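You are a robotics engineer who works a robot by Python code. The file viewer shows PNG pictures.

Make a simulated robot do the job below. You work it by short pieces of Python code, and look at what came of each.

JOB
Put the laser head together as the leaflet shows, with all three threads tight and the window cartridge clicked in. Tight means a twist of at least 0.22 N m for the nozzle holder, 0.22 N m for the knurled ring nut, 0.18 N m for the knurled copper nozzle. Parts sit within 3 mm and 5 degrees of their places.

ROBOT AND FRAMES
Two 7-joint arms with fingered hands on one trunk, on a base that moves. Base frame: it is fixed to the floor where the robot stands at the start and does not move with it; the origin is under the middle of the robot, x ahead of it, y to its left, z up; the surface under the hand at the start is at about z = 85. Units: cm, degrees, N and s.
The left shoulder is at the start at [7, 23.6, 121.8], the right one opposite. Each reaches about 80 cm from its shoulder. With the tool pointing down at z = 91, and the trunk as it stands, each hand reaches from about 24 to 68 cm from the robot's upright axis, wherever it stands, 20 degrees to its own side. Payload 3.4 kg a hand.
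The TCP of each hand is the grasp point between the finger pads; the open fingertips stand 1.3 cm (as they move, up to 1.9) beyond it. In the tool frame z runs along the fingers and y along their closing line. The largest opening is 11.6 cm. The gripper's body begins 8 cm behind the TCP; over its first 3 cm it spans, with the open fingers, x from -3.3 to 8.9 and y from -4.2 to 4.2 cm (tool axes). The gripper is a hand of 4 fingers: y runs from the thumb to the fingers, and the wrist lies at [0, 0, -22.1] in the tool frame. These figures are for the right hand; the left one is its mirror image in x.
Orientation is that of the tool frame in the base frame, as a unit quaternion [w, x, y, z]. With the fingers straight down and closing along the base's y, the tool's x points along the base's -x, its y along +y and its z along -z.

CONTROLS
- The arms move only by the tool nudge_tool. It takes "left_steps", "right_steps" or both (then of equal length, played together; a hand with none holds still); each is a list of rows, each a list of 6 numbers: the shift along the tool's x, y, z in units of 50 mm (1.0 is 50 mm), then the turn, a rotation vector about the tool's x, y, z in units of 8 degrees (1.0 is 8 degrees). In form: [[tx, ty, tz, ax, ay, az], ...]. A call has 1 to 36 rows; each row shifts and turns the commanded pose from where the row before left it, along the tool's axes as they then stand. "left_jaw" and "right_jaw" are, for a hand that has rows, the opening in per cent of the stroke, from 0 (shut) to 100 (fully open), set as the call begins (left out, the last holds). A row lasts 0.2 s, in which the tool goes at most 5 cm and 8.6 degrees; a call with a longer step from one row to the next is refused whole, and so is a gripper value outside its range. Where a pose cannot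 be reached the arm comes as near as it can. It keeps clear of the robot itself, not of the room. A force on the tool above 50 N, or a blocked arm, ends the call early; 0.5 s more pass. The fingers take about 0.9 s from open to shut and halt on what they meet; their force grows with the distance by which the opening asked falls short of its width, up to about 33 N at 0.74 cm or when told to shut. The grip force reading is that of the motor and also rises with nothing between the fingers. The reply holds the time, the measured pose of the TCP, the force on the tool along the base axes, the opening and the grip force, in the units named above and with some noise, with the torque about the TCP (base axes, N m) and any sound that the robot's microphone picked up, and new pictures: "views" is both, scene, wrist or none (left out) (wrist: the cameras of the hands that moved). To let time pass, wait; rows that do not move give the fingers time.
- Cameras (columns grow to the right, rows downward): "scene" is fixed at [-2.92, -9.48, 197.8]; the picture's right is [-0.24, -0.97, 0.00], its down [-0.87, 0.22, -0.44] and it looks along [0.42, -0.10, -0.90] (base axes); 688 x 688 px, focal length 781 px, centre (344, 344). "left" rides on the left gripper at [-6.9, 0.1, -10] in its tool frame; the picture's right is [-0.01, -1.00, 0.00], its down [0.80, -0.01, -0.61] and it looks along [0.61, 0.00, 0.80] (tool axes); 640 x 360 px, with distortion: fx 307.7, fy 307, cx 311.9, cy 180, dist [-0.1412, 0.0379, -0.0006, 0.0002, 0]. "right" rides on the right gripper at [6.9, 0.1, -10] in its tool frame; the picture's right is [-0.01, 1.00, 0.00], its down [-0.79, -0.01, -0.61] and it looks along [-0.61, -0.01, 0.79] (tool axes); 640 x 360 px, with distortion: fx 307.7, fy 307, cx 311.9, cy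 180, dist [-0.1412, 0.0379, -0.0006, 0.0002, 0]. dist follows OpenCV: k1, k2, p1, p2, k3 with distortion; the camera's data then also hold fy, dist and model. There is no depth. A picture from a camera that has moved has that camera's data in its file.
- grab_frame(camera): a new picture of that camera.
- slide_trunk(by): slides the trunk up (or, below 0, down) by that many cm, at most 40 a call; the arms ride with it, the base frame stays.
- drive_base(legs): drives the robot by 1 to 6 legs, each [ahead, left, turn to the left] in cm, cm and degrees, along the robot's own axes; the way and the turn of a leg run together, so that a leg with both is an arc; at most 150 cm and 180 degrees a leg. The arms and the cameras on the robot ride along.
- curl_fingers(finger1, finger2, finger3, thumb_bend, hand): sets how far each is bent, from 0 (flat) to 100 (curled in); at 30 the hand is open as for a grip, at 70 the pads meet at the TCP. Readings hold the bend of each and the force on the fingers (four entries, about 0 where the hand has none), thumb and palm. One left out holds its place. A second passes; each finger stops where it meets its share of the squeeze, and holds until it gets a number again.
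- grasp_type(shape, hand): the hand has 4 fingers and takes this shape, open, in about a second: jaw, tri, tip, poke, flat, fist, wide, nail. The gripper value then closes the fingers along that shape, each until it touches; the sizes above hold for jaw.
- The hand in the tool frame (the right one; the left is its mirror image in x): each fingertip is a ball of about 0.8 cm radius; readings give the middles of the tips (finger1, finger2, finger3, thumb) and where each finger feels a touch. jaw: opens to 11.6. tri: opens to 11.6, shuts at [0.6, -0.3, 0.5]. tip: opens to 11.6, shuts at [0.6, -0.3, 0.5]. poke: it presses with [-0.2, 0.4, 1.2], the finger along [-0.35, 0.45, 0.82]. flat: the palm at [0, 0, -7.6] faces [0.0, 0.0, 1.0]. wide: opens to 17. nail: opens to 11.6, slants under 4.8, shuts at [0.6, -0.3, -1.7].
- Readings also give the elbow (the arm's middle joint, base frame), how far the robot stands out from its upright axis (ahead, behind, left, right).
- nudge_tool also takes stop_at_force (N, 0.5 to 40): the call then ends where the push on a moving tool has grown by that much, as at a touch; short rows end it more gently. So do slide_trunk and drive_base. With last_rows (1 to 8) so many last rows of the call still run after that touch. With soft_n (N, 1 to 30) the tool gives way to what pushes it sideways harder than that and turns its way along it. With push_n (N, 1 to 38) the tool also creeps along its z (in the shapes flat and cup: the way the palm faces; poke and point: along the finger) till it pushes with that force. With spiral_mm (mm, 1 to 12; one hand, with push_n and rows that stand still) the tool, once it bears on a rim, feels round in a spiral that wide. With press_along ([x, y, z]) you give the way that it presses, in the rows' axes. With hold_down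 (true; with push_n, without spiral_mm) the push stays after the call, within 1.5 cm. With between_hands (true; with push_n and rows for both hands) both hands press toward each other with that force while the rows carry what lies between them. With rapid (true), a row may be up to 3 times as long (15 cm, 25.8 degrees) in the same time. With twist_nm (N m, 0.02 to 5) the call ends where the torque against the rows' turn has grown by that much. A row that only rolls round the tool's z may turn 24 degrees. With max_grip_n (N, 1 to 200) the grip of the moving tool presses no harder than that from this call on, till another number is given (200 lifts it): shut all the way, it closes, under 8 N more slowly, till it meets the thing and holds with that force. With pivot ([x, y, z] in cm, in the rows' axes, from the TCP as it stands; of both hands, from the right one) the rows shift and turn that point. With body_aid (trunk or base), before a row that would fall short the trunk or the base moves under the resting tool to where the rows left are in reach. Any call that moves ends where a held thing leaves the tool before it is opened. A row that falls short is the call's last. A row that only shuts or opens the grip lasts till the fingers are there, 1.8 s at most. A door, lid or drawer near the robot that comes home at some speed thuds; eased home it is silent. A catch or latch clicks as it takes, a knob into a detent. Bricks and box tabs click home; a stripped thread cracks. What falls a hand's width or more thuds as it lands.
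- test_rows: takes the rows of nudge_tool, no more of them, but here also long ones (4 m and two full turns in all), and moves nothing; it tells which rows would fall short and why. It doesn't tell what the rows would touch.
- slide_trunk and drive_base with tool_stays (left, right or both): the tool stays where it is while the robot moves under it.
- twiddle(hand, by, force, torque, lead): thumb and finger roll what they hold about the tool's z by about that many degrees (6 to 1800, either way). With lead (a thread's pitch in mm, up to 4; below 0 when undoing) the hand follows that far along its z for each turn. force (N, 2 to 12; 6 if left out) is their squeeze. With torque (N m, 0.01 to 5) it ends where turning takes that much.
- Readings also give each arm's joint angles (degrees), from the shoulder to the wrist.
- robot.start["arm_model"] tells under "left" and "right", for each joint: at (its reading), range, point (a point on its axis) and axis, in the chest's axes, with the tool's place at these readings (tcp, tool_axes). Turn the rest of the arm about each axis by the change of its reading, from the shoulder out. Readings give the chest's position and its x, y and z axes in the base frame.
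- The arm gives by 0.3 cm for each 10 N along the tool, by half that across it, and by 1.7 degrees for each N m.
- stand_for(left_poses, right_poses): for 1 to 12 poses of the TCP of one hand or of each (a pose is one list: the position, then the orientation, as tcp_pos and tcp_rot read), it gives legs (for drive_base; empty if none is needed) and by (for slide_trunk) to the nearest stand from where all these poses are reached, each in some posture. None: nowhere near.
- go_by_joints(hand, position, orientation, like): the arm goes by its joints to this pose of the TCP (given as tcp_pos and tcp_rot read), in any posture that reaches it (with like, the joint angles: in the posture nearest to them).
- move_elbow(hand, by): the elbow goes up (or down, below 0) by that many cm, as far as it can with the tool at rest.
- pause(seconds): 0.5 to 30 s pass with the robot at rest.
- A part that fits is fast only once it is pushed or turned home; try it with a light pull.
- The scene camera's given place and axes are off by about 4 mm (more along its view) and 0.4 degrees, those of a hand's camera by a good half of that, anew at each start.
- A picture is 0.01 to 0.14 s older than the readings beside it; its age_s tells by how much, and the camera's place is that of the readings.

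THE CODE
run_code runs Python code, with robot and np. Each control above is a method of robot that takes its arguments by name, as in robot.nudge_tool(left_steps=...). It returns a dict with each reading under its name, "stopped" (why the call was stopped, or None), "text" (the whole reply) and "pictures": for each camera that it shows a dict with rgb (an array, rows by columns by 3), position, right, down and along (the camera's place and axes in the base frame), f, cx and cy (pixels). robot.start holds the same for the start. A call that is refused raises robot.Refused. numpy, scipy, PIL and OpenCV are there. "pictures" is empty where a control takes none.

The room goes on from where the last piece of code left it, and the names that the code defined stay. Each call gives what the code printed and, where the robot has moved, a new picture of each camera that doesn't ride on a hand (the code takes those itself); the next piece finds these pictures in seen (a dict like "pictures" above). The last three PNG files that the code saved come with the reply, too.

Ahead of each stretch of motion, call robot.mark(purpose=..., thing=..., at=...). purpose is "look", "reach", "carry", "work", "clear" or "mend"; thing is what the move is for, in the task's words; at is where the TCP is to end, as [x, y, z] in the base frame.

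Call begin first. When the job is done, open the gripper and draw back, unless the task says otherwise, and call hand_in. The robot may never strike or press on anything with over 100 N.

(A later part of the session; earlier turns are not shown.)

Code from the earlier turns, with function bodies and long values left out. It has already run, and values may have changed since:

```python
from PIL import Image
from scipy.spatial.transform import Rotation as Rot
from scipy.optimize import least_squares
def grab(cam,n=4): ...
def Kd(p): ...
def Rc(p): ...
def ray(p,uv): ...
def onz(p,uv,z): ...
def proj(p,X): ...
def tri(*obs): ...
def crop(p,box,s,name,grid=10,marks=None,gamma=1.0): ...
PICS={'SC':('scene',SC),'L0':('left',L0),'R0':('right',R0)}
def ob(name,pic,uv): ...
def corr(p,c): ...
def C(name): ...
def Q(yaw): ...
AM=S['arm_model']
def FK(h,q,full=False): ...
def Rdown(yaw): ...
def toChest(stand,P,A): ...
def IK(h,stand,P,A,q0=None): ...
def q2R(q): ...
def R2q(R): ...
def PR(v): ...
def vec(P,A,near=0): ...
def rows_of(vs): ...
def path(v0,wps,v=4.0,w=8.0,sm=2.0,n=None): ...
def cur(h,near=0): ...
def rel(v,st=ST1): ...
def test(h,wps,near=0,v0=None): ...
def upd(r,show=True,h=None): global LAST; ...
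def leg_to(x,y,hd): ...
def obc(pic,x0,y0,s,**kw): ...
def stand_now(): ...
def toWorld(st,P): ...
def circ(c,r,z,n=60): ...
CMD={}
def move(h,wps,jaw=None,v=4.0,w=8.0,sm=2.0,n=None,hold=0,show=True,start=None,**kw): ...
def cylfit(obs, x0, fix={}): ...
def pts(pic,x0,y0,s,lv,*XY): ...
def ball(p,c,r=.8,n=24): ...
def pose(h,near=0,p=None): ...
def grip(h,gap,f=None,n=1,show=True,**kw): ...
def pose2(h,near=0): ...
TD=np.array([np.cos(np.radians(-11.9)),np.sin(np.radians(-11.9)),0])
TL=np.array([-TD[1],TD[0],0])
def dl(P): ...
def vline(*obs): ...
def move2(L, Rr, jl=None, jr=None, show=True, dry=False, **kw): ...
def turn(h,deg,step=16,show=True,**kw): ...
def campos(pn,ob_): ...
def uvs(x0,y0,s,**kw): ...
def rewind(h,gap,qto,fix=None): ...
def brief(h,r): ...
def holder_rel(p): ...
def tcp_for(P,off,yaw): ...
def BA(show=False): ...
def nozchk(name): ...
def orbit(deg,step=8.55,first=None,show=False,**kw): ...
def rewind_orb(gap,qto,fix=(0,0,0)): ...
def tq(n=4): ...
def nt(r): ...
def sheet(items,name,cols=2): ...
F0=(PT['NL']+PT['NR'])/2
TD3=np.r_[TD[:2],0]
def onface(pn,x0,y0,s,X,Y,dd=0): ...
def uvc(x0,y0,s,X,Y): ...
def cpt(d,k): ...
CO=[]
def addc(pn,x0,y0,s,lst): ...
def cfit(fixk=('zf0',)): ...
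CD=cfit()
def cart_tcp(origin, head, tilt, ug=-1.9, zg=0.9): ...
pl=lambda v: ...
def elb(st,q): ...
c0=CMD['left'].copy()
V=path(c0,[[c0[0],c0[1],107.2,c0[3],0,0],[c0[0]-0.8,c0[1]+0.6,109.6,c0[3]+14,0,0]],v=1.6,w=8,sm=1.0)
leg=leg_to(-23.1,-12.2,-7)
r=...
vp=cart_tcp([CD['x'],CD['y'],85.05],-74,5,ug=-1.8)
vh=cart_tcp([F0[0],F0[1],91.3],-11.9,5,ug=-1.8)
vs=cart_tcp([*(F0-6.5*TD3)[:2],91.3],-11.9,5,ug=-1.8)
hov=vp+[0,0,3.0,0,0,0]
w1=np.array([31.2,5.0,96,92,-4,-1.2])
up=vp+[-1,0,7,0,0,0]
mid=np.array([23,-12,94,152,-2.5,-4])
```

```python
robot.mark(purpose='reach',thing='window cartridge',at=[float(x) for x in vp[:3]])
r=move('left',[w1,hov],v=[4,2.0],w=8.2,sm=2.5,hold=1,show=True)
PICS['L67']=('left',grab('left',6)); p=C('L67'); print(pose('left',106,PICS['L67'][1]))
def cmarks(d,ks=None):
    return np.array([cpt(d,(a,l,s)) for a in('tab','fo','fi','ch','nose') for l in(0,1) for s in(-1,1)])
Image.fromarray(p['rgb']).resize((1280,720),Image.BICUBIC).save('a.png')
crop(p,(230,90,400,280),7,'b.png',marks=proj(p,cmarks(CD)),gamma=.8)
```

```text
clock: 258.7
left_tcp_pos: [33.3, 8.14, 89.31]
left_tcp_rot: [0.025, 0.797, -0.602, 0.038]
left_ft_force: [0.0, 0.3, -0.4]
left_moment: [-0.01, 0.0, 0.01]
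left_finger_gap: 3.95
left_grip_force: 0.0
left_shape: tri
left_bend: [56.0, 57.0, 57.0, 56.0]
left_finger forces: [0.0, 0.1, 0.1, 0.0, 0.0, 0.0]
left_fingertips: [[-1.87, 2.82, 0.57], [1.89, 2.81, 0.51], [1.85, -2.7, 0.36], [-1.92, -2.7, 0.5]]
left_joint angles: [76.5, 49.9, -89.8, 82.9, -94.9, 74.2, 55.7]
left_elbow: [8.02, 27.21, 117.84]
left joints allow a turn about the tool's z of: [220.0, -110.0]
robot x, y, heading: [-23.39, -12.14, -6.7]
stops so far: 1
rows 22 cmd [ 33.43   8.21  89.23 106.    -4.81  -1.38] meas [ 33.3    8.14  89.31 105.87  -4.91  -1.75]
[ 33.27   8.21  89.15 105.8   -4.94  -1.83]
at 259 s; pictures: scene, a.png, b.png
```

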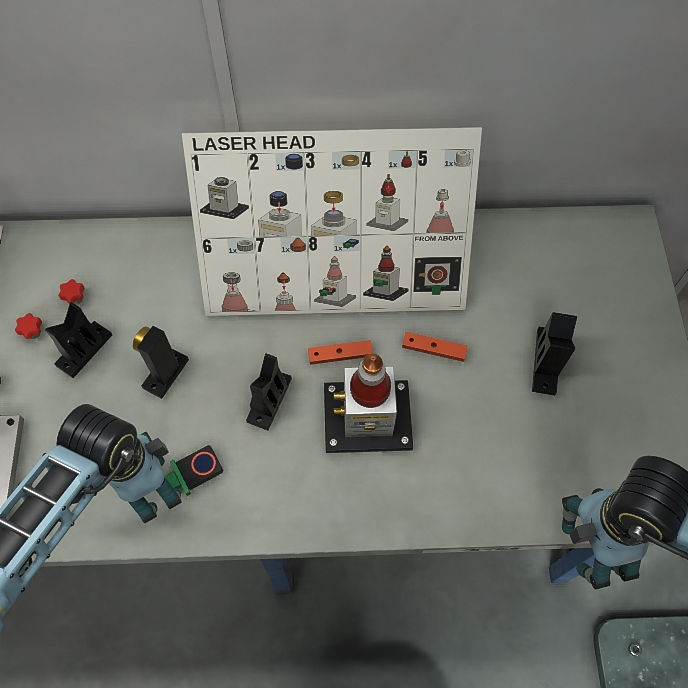

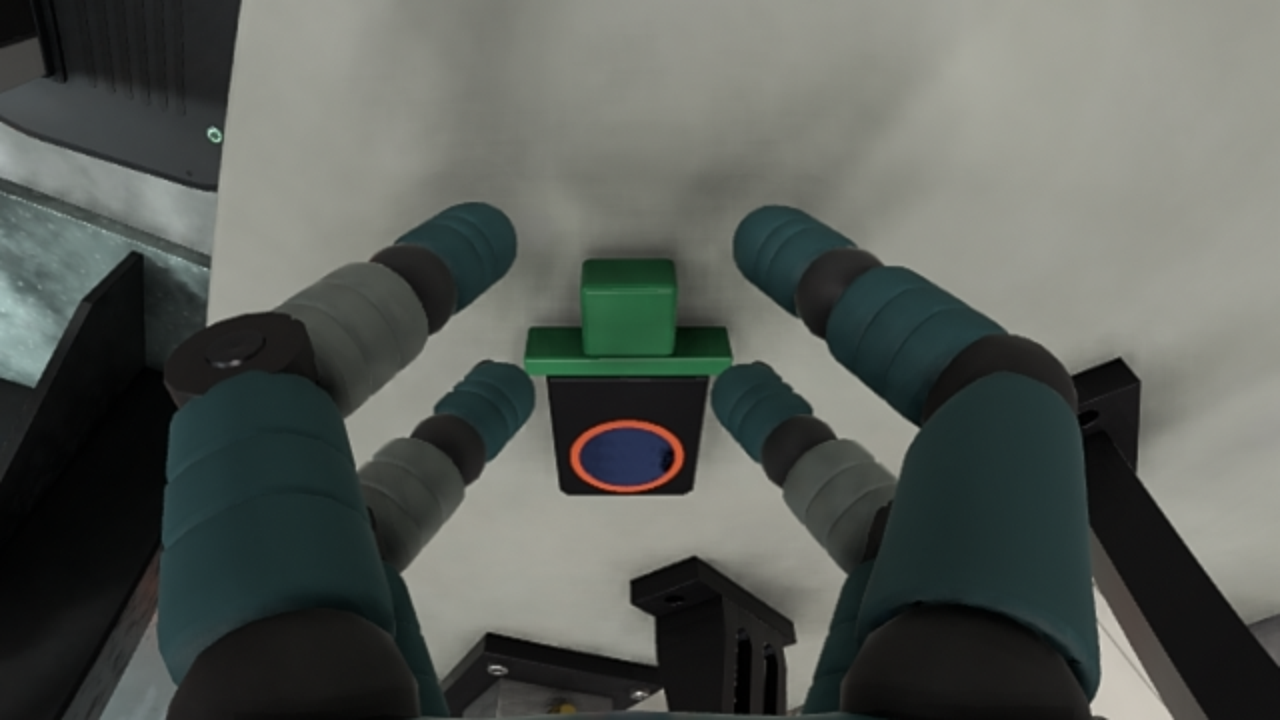

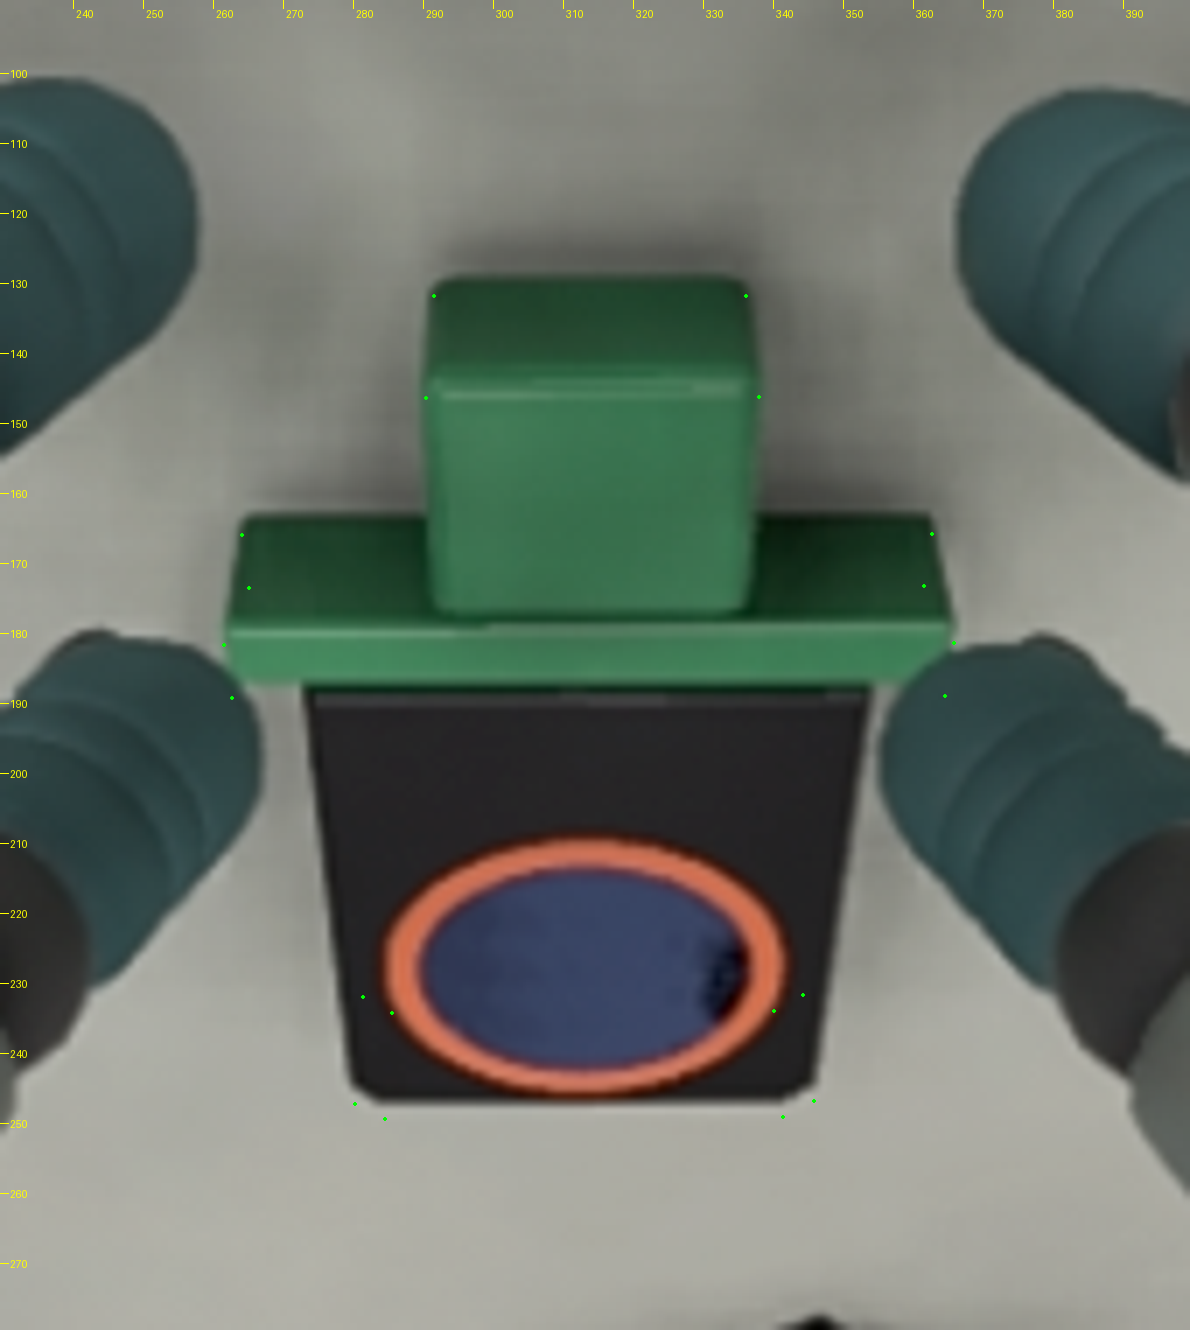

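```python
addc('L67',230,90,7,[(('tab',0,-1),430,274),(('tab',0,1),750,274),(('tab',1,-1),423,385),(('tab',1,1),761,385),(('fo',0,-1),243,513),(('fo',0,1),933,512),(('fo',1,-1),224,629),(('fo',1,1),956,625),(('ch',1,-1),351,1085),(('ch',1,1),816,1082),(('nose',1,-1),378,1104),(('nose',1,1),785,1103)])
CD=cfit()
def cpose(obs,d=None,x0=None,frame=None,free=(0,1,2,3,4,5)):
    # rigid pose of the cartridge (origin = underside at flange inner face) from picture points
    d=dict(d or CD); d.update(x=0,y=0,a=0); x0=np.array(x0,float)
    def X(x,k): 
        q=cpt(d,k)-[0,0,85.05]; return x[:3]+Rot.from_euler('ZYX',x[3:],degrees=True).apply(q)
    def full(y): x=x0.copy(); x[list(free)]=y; return x
    f=lambda y: np.concatenate([(proj(C(p),X(full(y),k))[0]-uv)/.5 for p,k,uv in obs])
    s=least_squares(f,x0[list(free)]); sd=np.sqrt(np.diag(np.linalg.pinv(s.jac.T@s.jac))); print('cart pose',np.round(full(s.x),2),'sd',np.round(sd,2),'maxres',np.round(np.abs(s.fun).max()/2,1)); return full(s.x)
x=cpose([o for o in CO if o[0]=='L67'],x0=[34.46,4.62,85.05,-74,0,0])
x=cpose([o for o in CO if o[0]=='L67'],x0=[34.46,4.62,85.05,-74,0,0],free=(0,1,2,3))
v=pose('left',106,PICS['L67'][1]); want=cart_tcp(x[:3],x[3],5,ug=-1.8); print('pose',v,'want',want,'delta',want-v)
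```

```text
{'x': (34.45, 0.05), 'y': (4.65, 0.07), 'a': (-74.0, 0.11), 'tf': (0.56, 0.04), 'lt': (2.25, 0.02), 'L': (5.65, 0.04), 'c': (0.28, 0.03), 'c2': (0.53, 0.05), 'wt': (2.32, 0.03), 'wf': (5.54, 0.03), 'wb': (4.38, 0.04), 'zt0': (-0.02, 0.05), 'zt1': (1.32, 0.04), 'zf1': (1.33, 0.03), 'zb0': (0.07, 0.06), 'zb1': (1.32, 0.04)} ['L0', 'L60', 'L62', 'L67', 'S65'] [-0.   -0.    0.01  0.06  0.02 -0.05  0.01 -0.06 -0.07 -0.04  0.12 -0.06 -0.02 -0.05 -0.  ] 1.7 16.5
cart pose [ 34.4    4.8   85.01 -74.09   0.2   -0.06] sd [0.02 0.04 0.05 0.15 0.27 0.34] maxres 0.5
cart pose [ 34.41   4.77  84.99 -74.07   0.     0.  ] sd [0.01 0.03 0.03 0.13] maxres 0.5
pose [ 33.27   8.21  89.15 105.8   -4.94  -1.83] want [ 33.38   8.36  86.17 105.93  -4.81  -1.37] delta [ 0.12  0.15 -2.98  0.13  0.13  0.46]
at 259 s; pictures: none, as the robot has not moved
```

```python
r=upd(robot.curl_fingers(finger1=70,thumb_bend=70,hand='left'),False); brief('left',r); print(r['left_fingertips'],r['left_bend'])
t=CMD['left']+[0.10,0.13,-2.9,0.1,0,0.3]
r=move('left',[t+[0,0,0.7,0,0,0],t],v=[0.8,0.3],sm=0.5,show=False,stop_at_force=3); brief('left',r)
PICS['L68']=('left',grab('left',6)); p=C('L68'); v=pose('left',106,PICS['L68'][1]); P,A=PR(v); print(v,'far tips',[np.round(P+A@np.array(x),2) for x in r['left_fingertips']])
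crop(p,(230,110,400,300),7,'b.png',marks=proj(p,cmarks(CD)),gamma=.8)
```

```text
F [0.6, 0.2, 0.5] M [-0.03, 0.04, -0.03] gap 0.41 ff [0.0, 0.0, 0.0, 0.1, 0.1, 0.0] q7 55.8 clock 259.8 | None | []
[[-1.96, 1.12, 0.47], [1.89, 2.81, 0.51], [1.85, -2.7, 0.36], [-1.9, -0.76, 0.47]] [68.0, 57.0, 57.0, 70.0]
rows 6 cmd [ 33.38   8.15  86.56 105.71  -4.82  -1.24] meas [ 33.38   8.15  86.56 105.71  -4.82  -1.24]
  F [-0.6, -1.0, -0.4] M [0.03, 0.01, 0.0] gap 0.12 ff [0.0, 0.1, 0.0, 0.0, 0.1, 0.0] q7 54.4 clock 262.1 | stopped in row 6 (left hand): the force on the tool changed by as much as was asked; the commanded pose now lies on the row's line, as far along as the tool got | ["left joints allow a turn about the tool's z of: [220.0, -120.0]"]
[ 33.43   8.1   86.56 105.77  -4.8   -1.26] far tips [array([32.23,  9.67, 85.84]), array([31.24,  5.48, 86.23]), array([36.53,  7.03, 86.36]), array([33.71, 10.15, 85.96])]
at 262 s; pictures: scene, b.png
```

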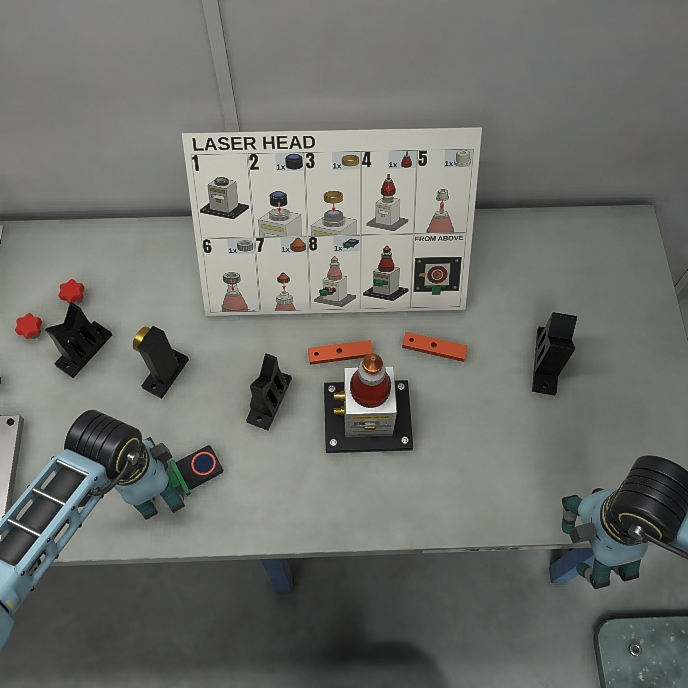

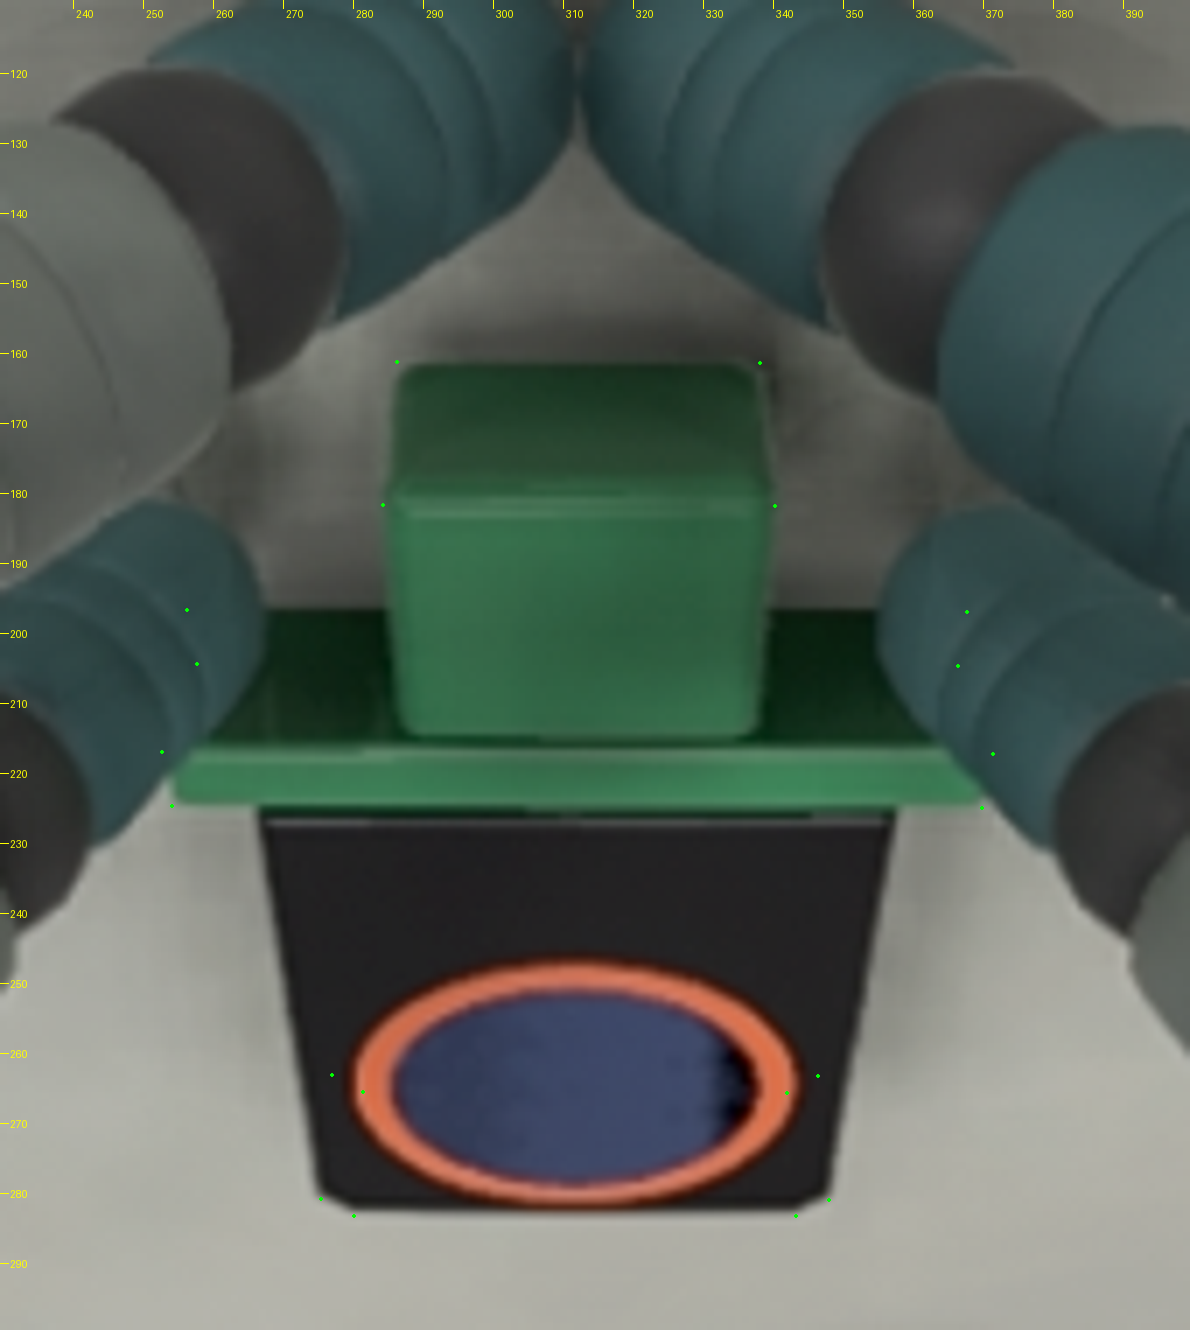

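```python
r=upd(robot.curl_fingers(finger1=77,thumb_bend=77,hand='left'),False); brief('left',r); print(r['left_fingertips'],r['left_bend'],r['left_touch'])
PICS['L69']=('left',grab('left',6)); p=C('L69'); v=pose('left',106,PICS['L69'][1]); P,A=PR(v); print(v,'tips',[np.round(P+A@np.array(x),2) for x in r['left_fingertips']])
Image.fromarray(p['rgb']).resize((1280,720),Image.BICUBIC).save('a.png')
```

```text
F [-0.5, 0.7, -0.1] M [0.0, 0.0, -0.04] gap 0.0 ff [0.1, 0.0, 0.1, 0.0, 0.0, 0.0] q7 54.4 clock 263.1 | None | []
Traceback (most recent call last):
  File "code106", line 1, in <module>
    r=upd(robot.curl_fingers(finger1=77,thumb_bend=77,hand='left'),False); brief('left',r); print(r['left_fingertips'],r['left_bend'],r['left_touch'])
                                                                                                                                      ~^^^^^^^^^^^^^^
KeyError: 'left_touch'
at 263 s; pictures: scene
```

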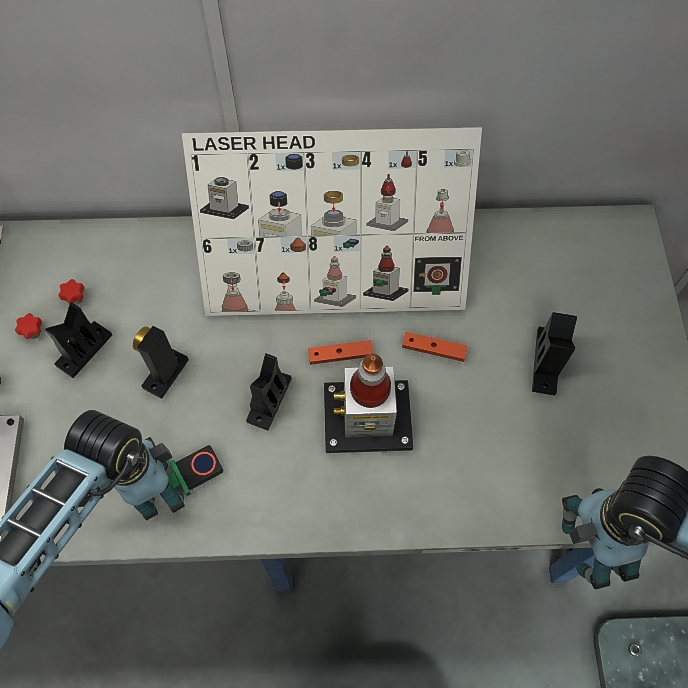

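```python
print(r['left_fingertips'],r['left_bend'])
PICS['L69']=('left',grab('left',6)); p=C('L69'); v=pose('left',106,PICS['L69'][1]); P,A=PR(v); print(v,'tips',[np.round(P+A@np.array(x),2) for x in r['left_fingertips']])
Image.fromarray(p['rgb']).resize((1280,720),Image.BICUBIC).save('a.png')
```

```text
[[-1.94, 0.71, 0.27], [1.89, 2.81, 0.51], [1.85, -2.7, 0.36], [-1.92, -0.4, 0.3]] [71.0, 57.0, 57.0, 74.0]
[ 33.41   8.11  86.57 105.76  -4.83  -1.25] tips [array([32.21,  9.75, 86.13]), array([31.23,  5.49, 86.23]), array([36.52,  7.04, 86.37]), array([33.29, 10.03, 86.1 ])]
at 263 s; pictures: a.png
```

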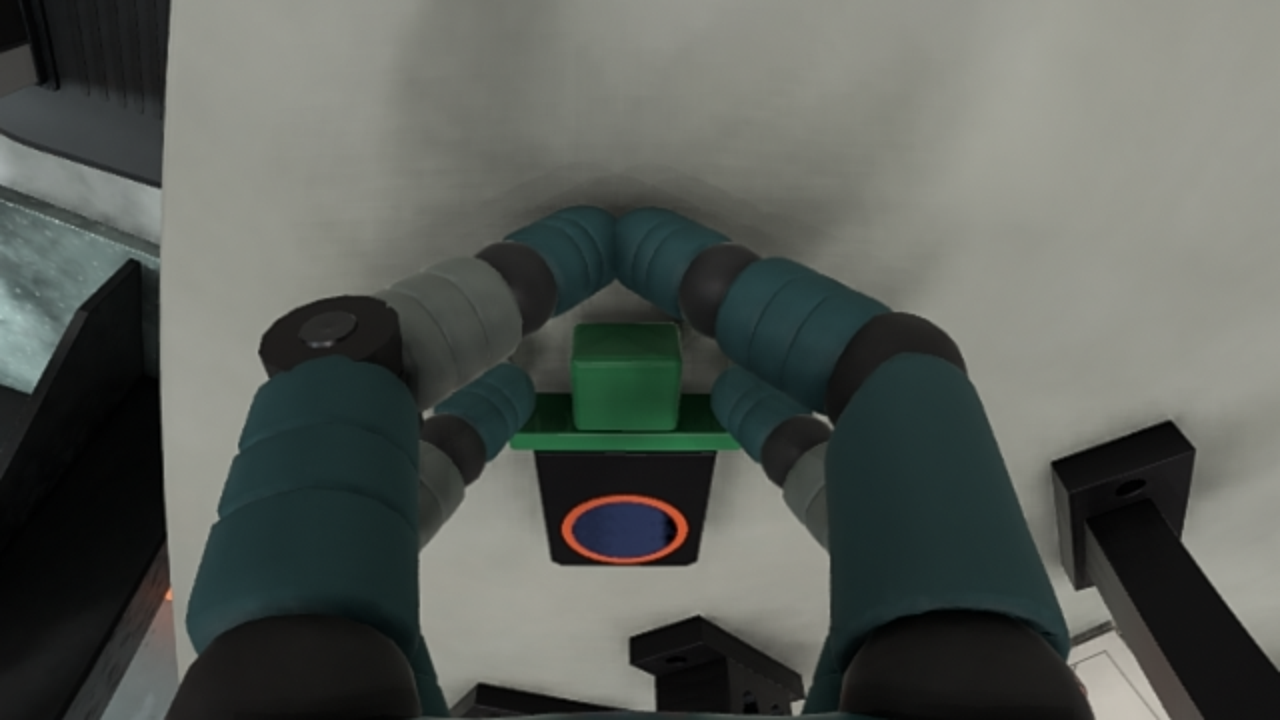

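```python
w_=np.array([0.961,0.276]); u_=np.array([0.276,-0.961])
t=CMD['left'].copy(); t[:2]-=0.08*u_; t[2]-=0.27; t[4:]+=1.2*w_
r=move('left',[t],v=0.15,sm=0,show=False); brief('left',r)
r=grip('left',0.6,24,n=4,show=True)
PICS['L70']=('left',grab('left',6)); p=C('L70'); v=pose('left',106,PICS['L70'][1]); P,A=PR(v); print(v,'tips',[np.round(P+A@np.array(x),2) for x in r['left_fingertips']])
crop(p,(230,110,400,300),7,'b.png',marks=proj(p,cmarks(CD)),gamma=.8)
```

```text
rows 2 cmd [ 33.36   8.23  86.29 105.71  -3.67  -0.91] meas [ 33.34   8.18  86.46 105.78  -3.97  -0.88]
  F [0.1, 0.4, 0.0] M [0.02, 0.0, -0.01] gap 0.0 ff [0.0, 0.1, 0.0, 0.0, 0.0, 0.0] q7 54.7 clock 264.0 | None | ["left joints allow a turn about the tool's z of: [220.0, -120.0]"]
clock: 265.5
left_tcp_pos: [33.36, 8.16, 86.43]
left_tcp_rot: [0.021, 0.797, -0.603, 0.027]
left_ft_force: [-0.1, -0.4, 1.3]
left_mean force: [0.26, 0.04, 1.37]
left_moment: [0.03, 0.02, 0.02]
left_finger_gap: 0.94
left_grip_force: 16.6
left_shape: tri
left_bend: [72.0, 64.0, 64.0, 75.0]
left_finger forces: [0.0, 13.8, 13.8, 0.0, 0.0, 0.0]
left_fingertips: [[-1.86, 0.46, 0.2], [1.84, 1.67, 0.38], [1.86, -1.68, 0.4], [-1.89, -0.48, 0.17]]
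left_touch: [-, [1.85, 1.25, 0.45], [1.87, -1.2, 0.44], -]
left_joint angles: [74.0, 47.4, -90.9, 79.1, -96.1, 72.3, 54.8]
left_elbow: [8.32, 26.02, 116.52]
left joints allow a turn about the tool's z of: [220.0, -120.0]
robot x, y, heading: [-23.39, -12.14, -6.7]
stops so far: 1
[ 33.31   8.24  86.33 105.81  -3.78  -0.91] tips [array([32.37,  9.89, 86.01]), array([32.21,  6.  , 86.08]), array([35.44,  6.89, 86.05]), array([33.26, 10.17, 86.03])]
at 266 s; pictures: scene, b.png
```

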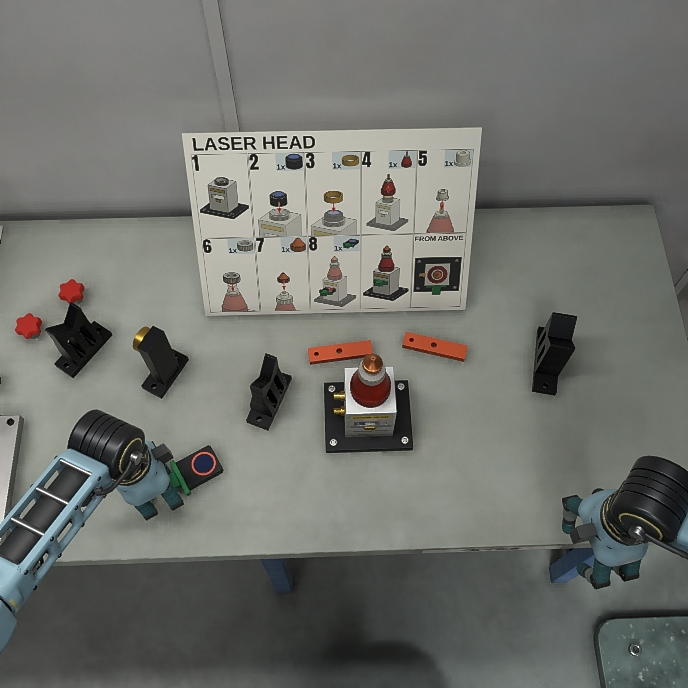

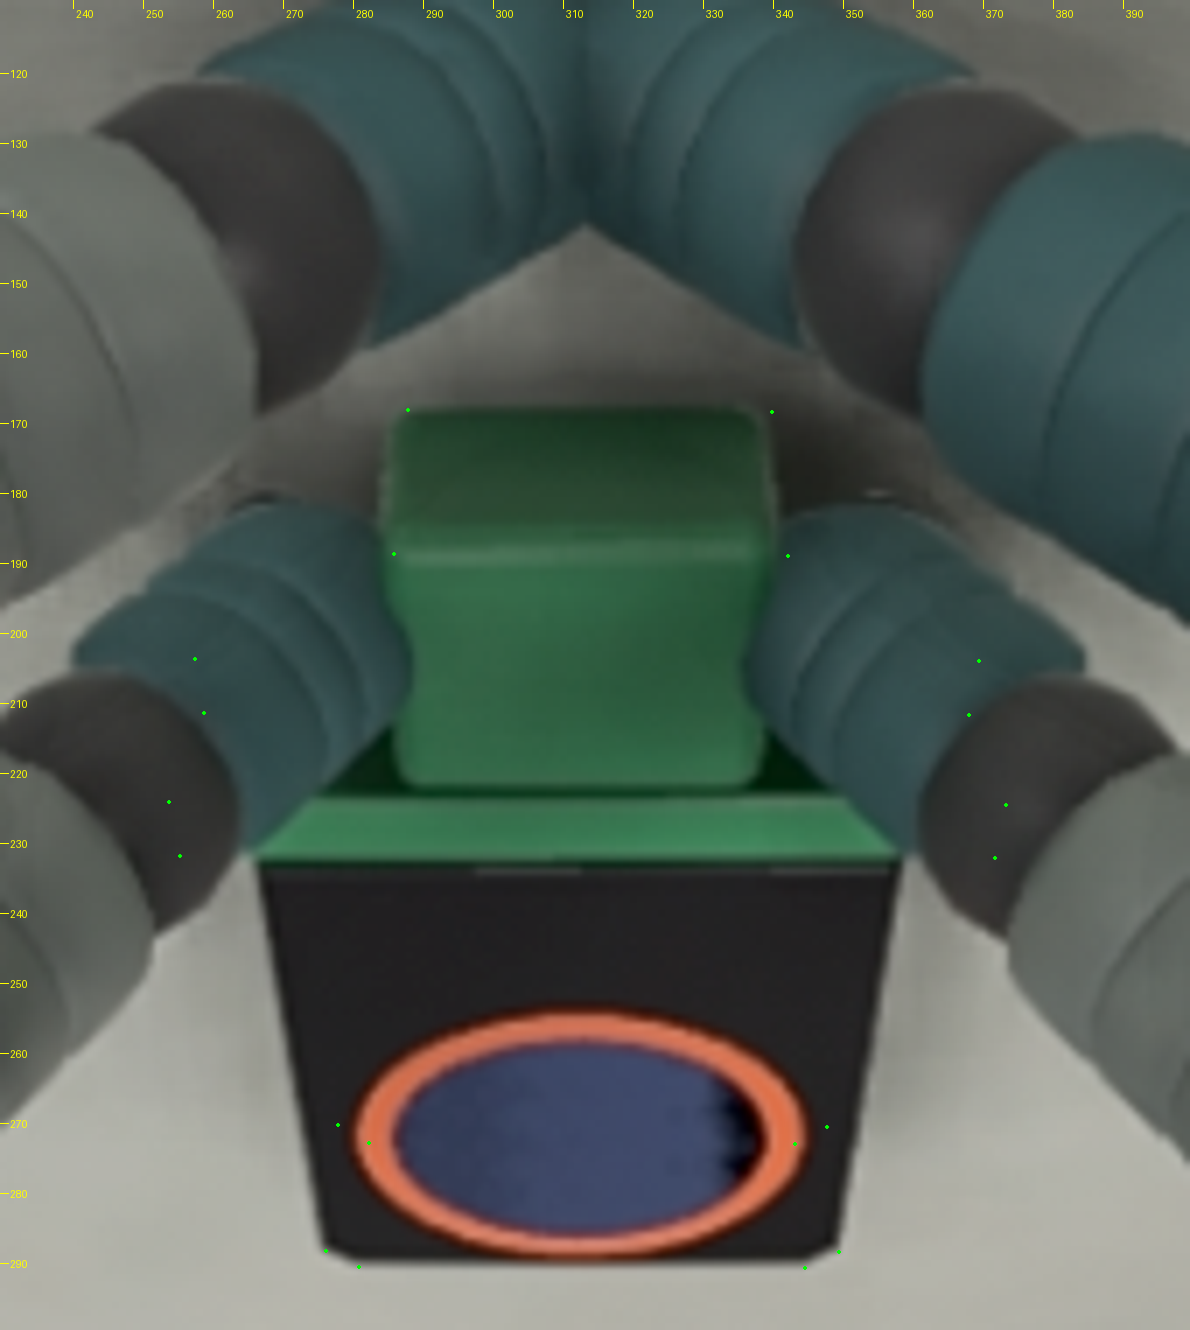

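```python
robot.mark(purpose='carry',thing='window cartridge',at=[float(x) for x in vs[:3]])
t=CMD['left']+[0,0,2.6,0,0,0]
V=path(CMD['left'],[t],v=0.8,sm=1)
r=upd(robot.nudge_tool(left_steps=[[0.]*6]+rows_of(V),left_jaw=0,max_grip_n=24),True,'left'); CMD['left']=t
PICS['L71']=('left',grab('left',6)); p=C('L71'); print(pose('left',106,PICS['L71'][1]))
sheet([('L70',(250,150,375,300),6,.7),('L71',(250,150,375,300),6,.7)],'a.png',2)
```

```text
clock: 266.6
left_tcp_pos: [33.37, 8.18, 86.5]
left_tcp_rot: [0.021, 0.797, -0.603, 0.027]
left_ft_force: [0.2, 0.1, -0.4]
left_moment: [-0.01, 0.02, -0.02]
left_finger_gap: 0.95
left_grip_force: 24.0
left_shape: tri
left_bend: [72.0, 64.0, 64.0, 76.0]
left_finger forces: [0.1, 20.8, 20.7, 0.0, 0.0, 0.0]
left_fingertips: [[-1.86, 0.46, 0.2], [1.84, 1.67, 0.38], [1.86, -1.68, 0.4], [-1.89, -0.48, 0.17]]
left_touch: [-, [1.87, 1.23, 0.38], [1.88, -1.22, 0.36], -]
left_joint angles: [74.0, 47.5, -90.8, 79.1, -96.1, 72.4, 54.8]
left_elbow: [8.3, 26.3, 116.74]
left joints allow a turn about the tool's z of: [220.0, -120.0]
robot x, y, heading: [-23.39, -12.14, -6.7]
stops so far: 1
stopped in row 3 (left hand): the held thing left the tool; the commanded pose is now the measured one
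[ 33.41   8.23  86.42 105.82  -3.86  -0.97]
at 267 s; pictures: scene, a.png
```

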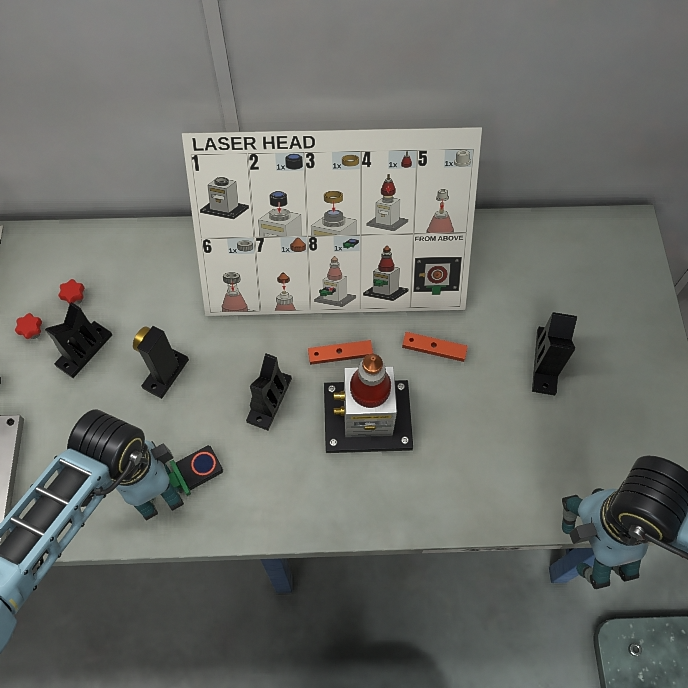

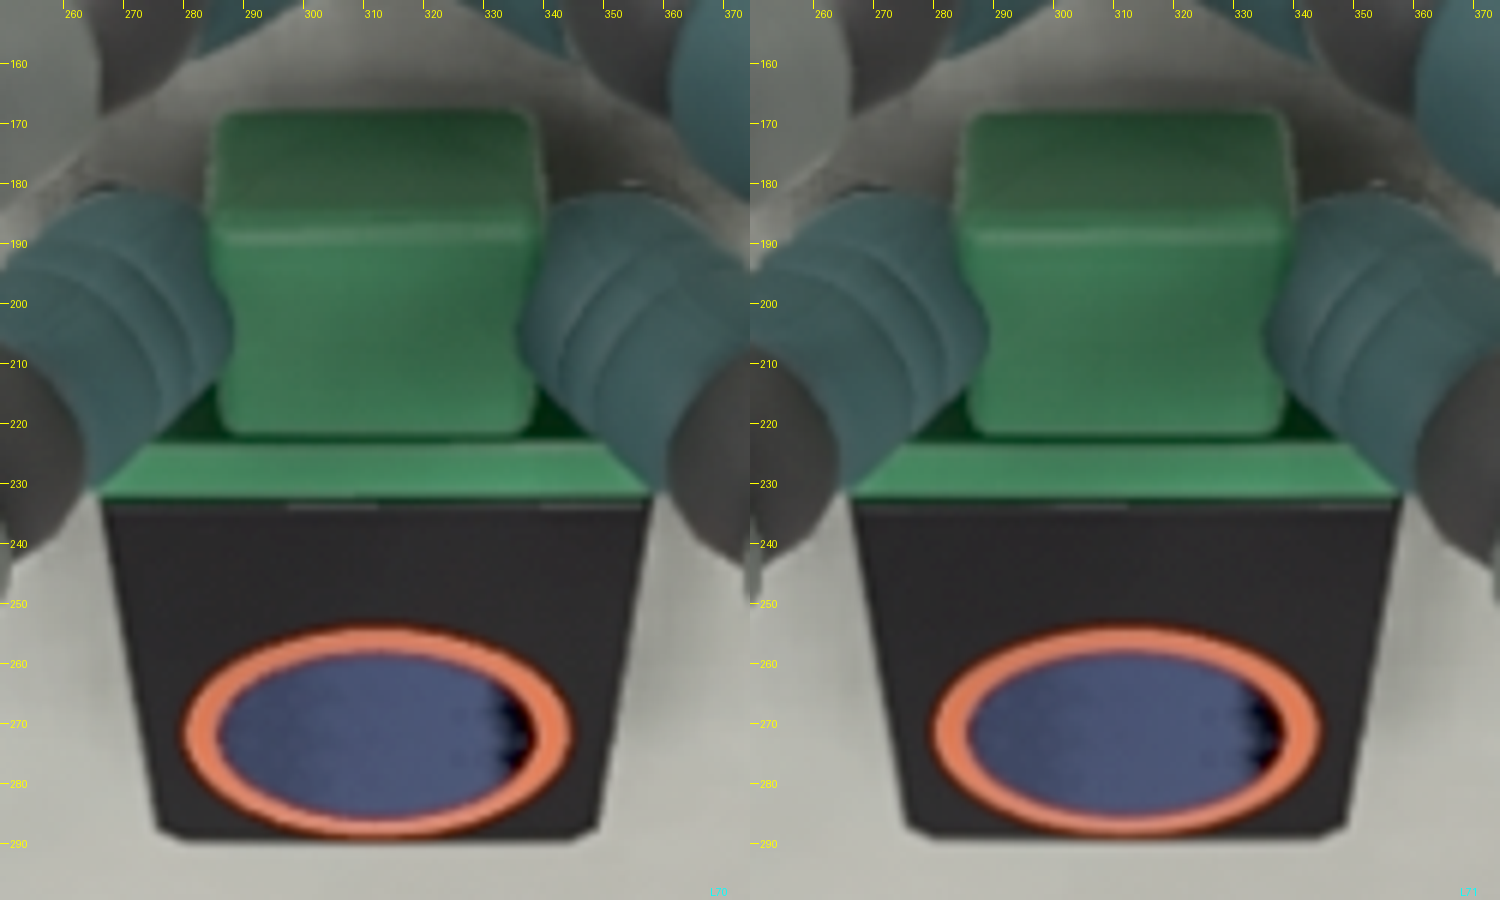

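```python
CMD['left']=cur('left',106)
t=CMD['left']+[0,0,2.6,0,0,0]
r=move('left',[t],v=0.8,sm=1,show=True)
PICS['L72']=('left',grab('left',6)); p=C('L72'); print(pose('left',106,PICS['L72'][1]))
sheet([('L71',(250,150,375,300),6,.7),('L72',(250,150,375,300),6,.7)],'a.png',2)
```

```text
clock: 270.5
left_tcp_pos: [33.53, 8.21, 88.89]
left_tcp_rot: [0.021, 0.797, -0.603, 0.027]
left_ft_force: [-1.0, 0.5, -0.5]
left_moment: [0.01, 0.03, 0.03]
left_finger_gap: 0.95
left_grip_force: 23.9
left_shape: tri
left_bend: [72.0, 64.0, 64.0, 76.0]
left_finger forces: [0.1, 20.7, 20.6, 0.0, 0.0, 0.0]
left_fingertips: [[-1.86, 0.46, 0.2], [1.84, 1.67, 0.38], [1.86, -1.68, 0.4], [-1.89, -0.48, 0.17]]
left_touch: [-, [1.96, 1.24, 0.44], [1.92, -1.24, 0.39], -]
left_joint angles: [76.2, 48.7, -89.7, 81.3, -95.3, 75.4, 55.5]
left_elbow: [8.14, 26.63, 117.64]
left joints allow a turn about the tool's z of: [220.0, -110.0]
robot x, y, heading: [-23.39, -12.14, -6.7]
stops so far: 1
rows 5 cmd [ 33.37   8.18  89.1  105.78  -3.79  -1.02] meas [ 33.53   8.21  88.89 105.78  -3.79  -1.02]
[ 33.41   8.25  88.99 105.77  -3.71  -0.92]
at 271 s; pictures: scene, a.png
```

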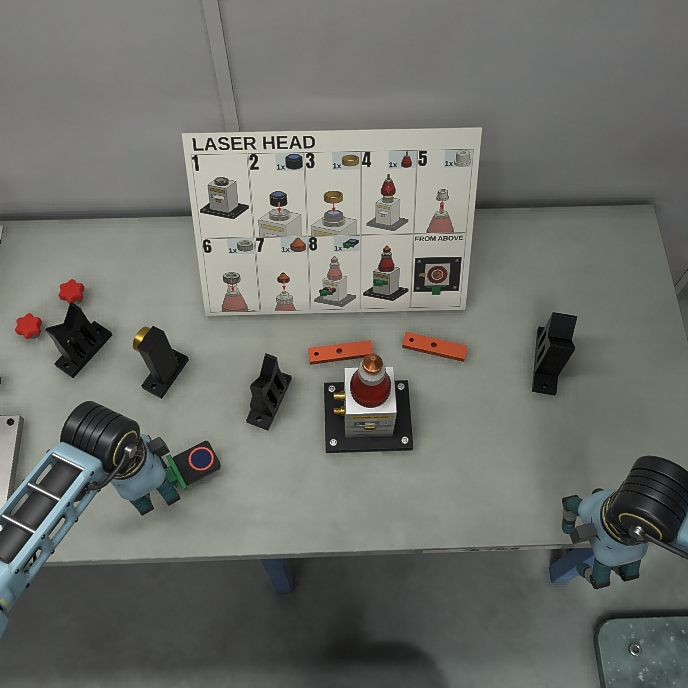

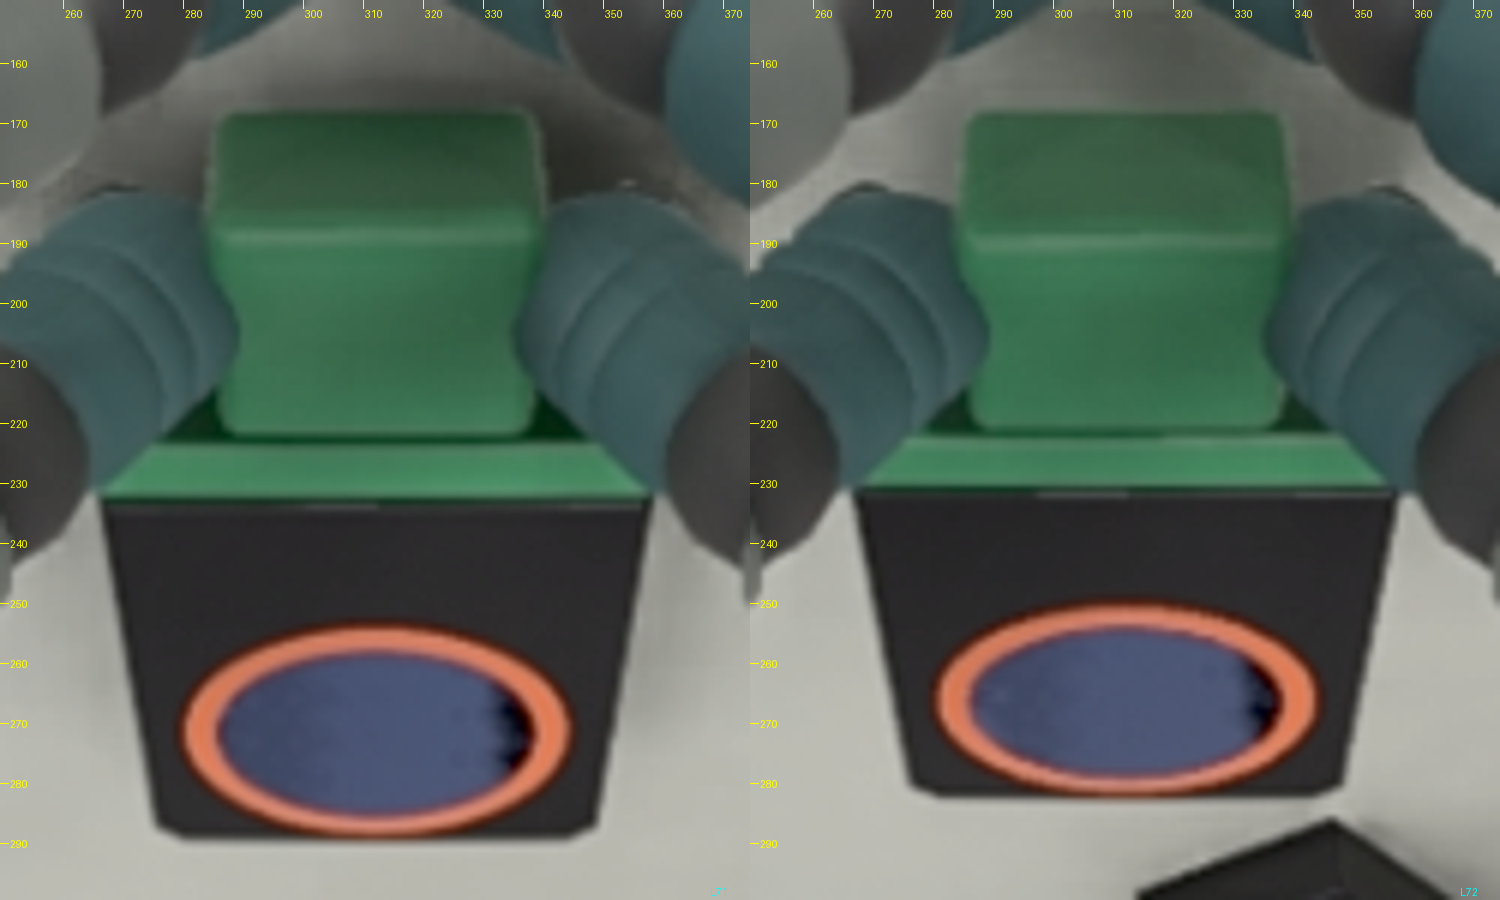

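```python
def edge_row(p,u0=300,u1=324,v0=255,v1=300):
    # outer edge of the red ring toward the nose, sub-pixel
    a=p['rgb'].astype(float)[v0:v1,u0:u1]; red=(a[...,0]-a[...,2]).mean(1); k=np.argmax(red[10:])+10
    w=np.clip(red[k-3:k+4]-red[k]*0.3,0,None); return v0+(np.arange(k-3,k+4)*w).sum()/w.sum()
print([round(edge_row(PICS[k][1]),2) for k in('L70','L71','L72')])
g=robot.grab_frame(camera='left'); print(g['taken'],round(edge_row(g['pictures']['left']),2))
r=robot.pause(seconds=1.0); upd(r,False)
g=robot.grab_frame(camera='left'); print(r['clock'],g['taken'],round(edge_row(g['pictures']['left']),2))
```

```text
[np.float64(287.4), np.float64(287.05), np.float64(280.41)]
 280.4
274.1  280.38
at 274 s; pictures: scene
```

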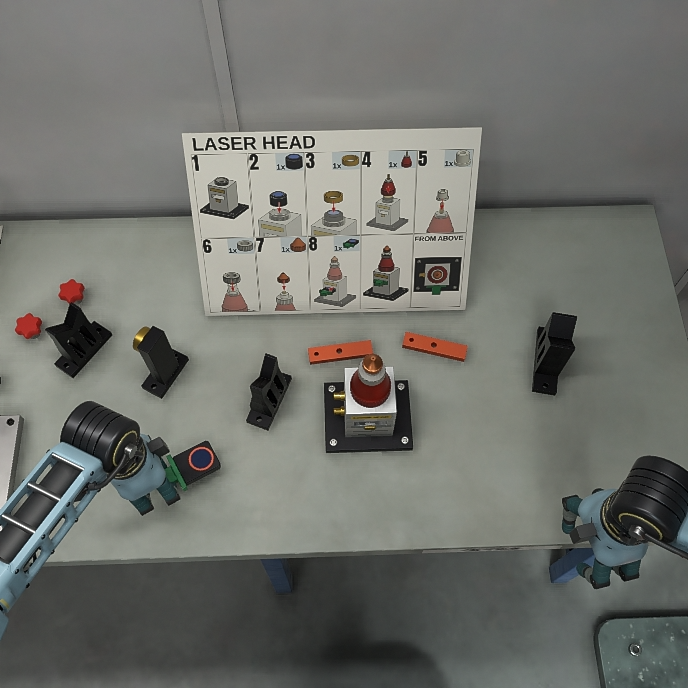

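```python
def cobs(pn,x0,y0,s,lst): return [(pn,k,uvc(x0,y0,s,X,Y)) for k,X,Y in lst]
K8=[('tab',0,-1),('tab',0,1),('tab',1,-1),('tab',1,1),('ch',1,-1),('ch',1,1),('nose',1,-1),('nose',1,1)]
o71=cobs('L71',250,150,6,[(k,*xy) for k,xy in zip(K8,[(216,109),(533,109),(207,234),(546,233),(156,826),(598,824),(183,841),(568,839)])])
o72=cobs('L72',250,150,6,[(k,*xy) for k,xy in zip(K8,[(216,111),(533,111),(208,241),(545,240),(159,784),(593,783),(186,798),(565,797)])])
def intool(x,pn):
    P,A=PR(pose('left',0,PICS[pn][1])); return A.T@(x[:3]-P),A.T@Rot.from_euler('ZYX',x[3:],degrees=True).as_matrix()
x71=cpose(o71,x0=[34.45,4.65,85.05,-74,0,0]); x71=cpose(o71,x0=[34.45,4.65,85.05,-74,0,0],free=(0,1,2,3))
x72=cpose(o72,x0=[34.45,4.65,87.5,-74,0,0])
Tc0,Rc0=intool(x71,'L71'); print(Tc0,Rc0)
PIN=np.array([1.88,0,0.4])
def ctool(th):
    Rr=Rot.from_euler('y',-th,degrees=True).as_matrix(); return PIN+Rr@(Tc0-PIN),Rr@Rc0
def clocal(k):
    d=dict(CD); d.update(x=0,y=0,a=0); return cpt(d,k)-[0,0,85.05]
def cworld(pn,th,pts_):
    P,A=PR(pose('left',0,PICS[pn][1])); T,Rr=ctool(th); return np.array([P+A@(T+Rr@q) for q in pts_])
def resid(pn,th,obs): return proj(C(pn),cworld(pn,th,[clocal(k) for _,k,_ in obs]))-np.array([uv for _,_,uv in obs])
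b71=resid('L71',0,o71)
for th in (2,3,3.5,4,4.5,5): print(th,np.round((resid('L72',th,o72)-b71)[:,1],1),np.round((resid('L72',th,o72)-b71)[:,0].mean(),1))
ringpt=np.array([3.5+1.75,0,1.36])
print([(th,round(float(proj(C('L72'),cworld('L72',th,[ringpt]))[0,1]),2)) for th in (0,1,2,3,4,5,6)])
```

```text
cart pose [ 34.46   4.72  85.19 -73.71   0.66  -0.31] sd [0.02 0.06 0.06 0.13 0.28 0.39] maxres 0.3
cart pose [ 34.5    4.61  85.08 -73.67   0.     0.  ] sd [0.01 0.03 0.03 0.12] maxres 0.6
cart pose [ 34.45   4.73  87.55 -73.78   4.22  -0.23] sd [0.02 0.06 0.06 0.13 0.27 0.38] maxres 0.5
[ 3.68 -0.06  1.6 ] [[ 1.   -0.01  0.07]
 [-0.01 -1.    0.  ]
 [ 0.07 -0.   -1.  ]]
2 [-0.5 -0.5 -0.5 -0.5  3.3  3.1  3.3  3.2] 0.0
3 [-0.6 -0.6 -0.1 -0.1  1.4  1.3  1.4  1.3] 0.0
3.5 [-0.6 -0.6  0.1  0.1  0.5  0.4  0.5  0.3] 0.0
4 [-0.7 -0.6  0.2  0.3 -0.4 -0.5 -0.5 -0.6] 0.0
4.5 [-0.7 -0.7  0.4  0.5 -1.4 -1.5 -1.5 -1.6] 0.0
5 [-0.7 -0.7  0.6  0.6 -2.3 -2.4 -2.4 -2.5] 0.0
[(0, 287.18), (1, 285.35), (2, 283.52), (3, 281.69), (4, 279.86), (5, 278.02), (6, 276.19)]
at 274 s; pictures: none, as the robot has not moved
```

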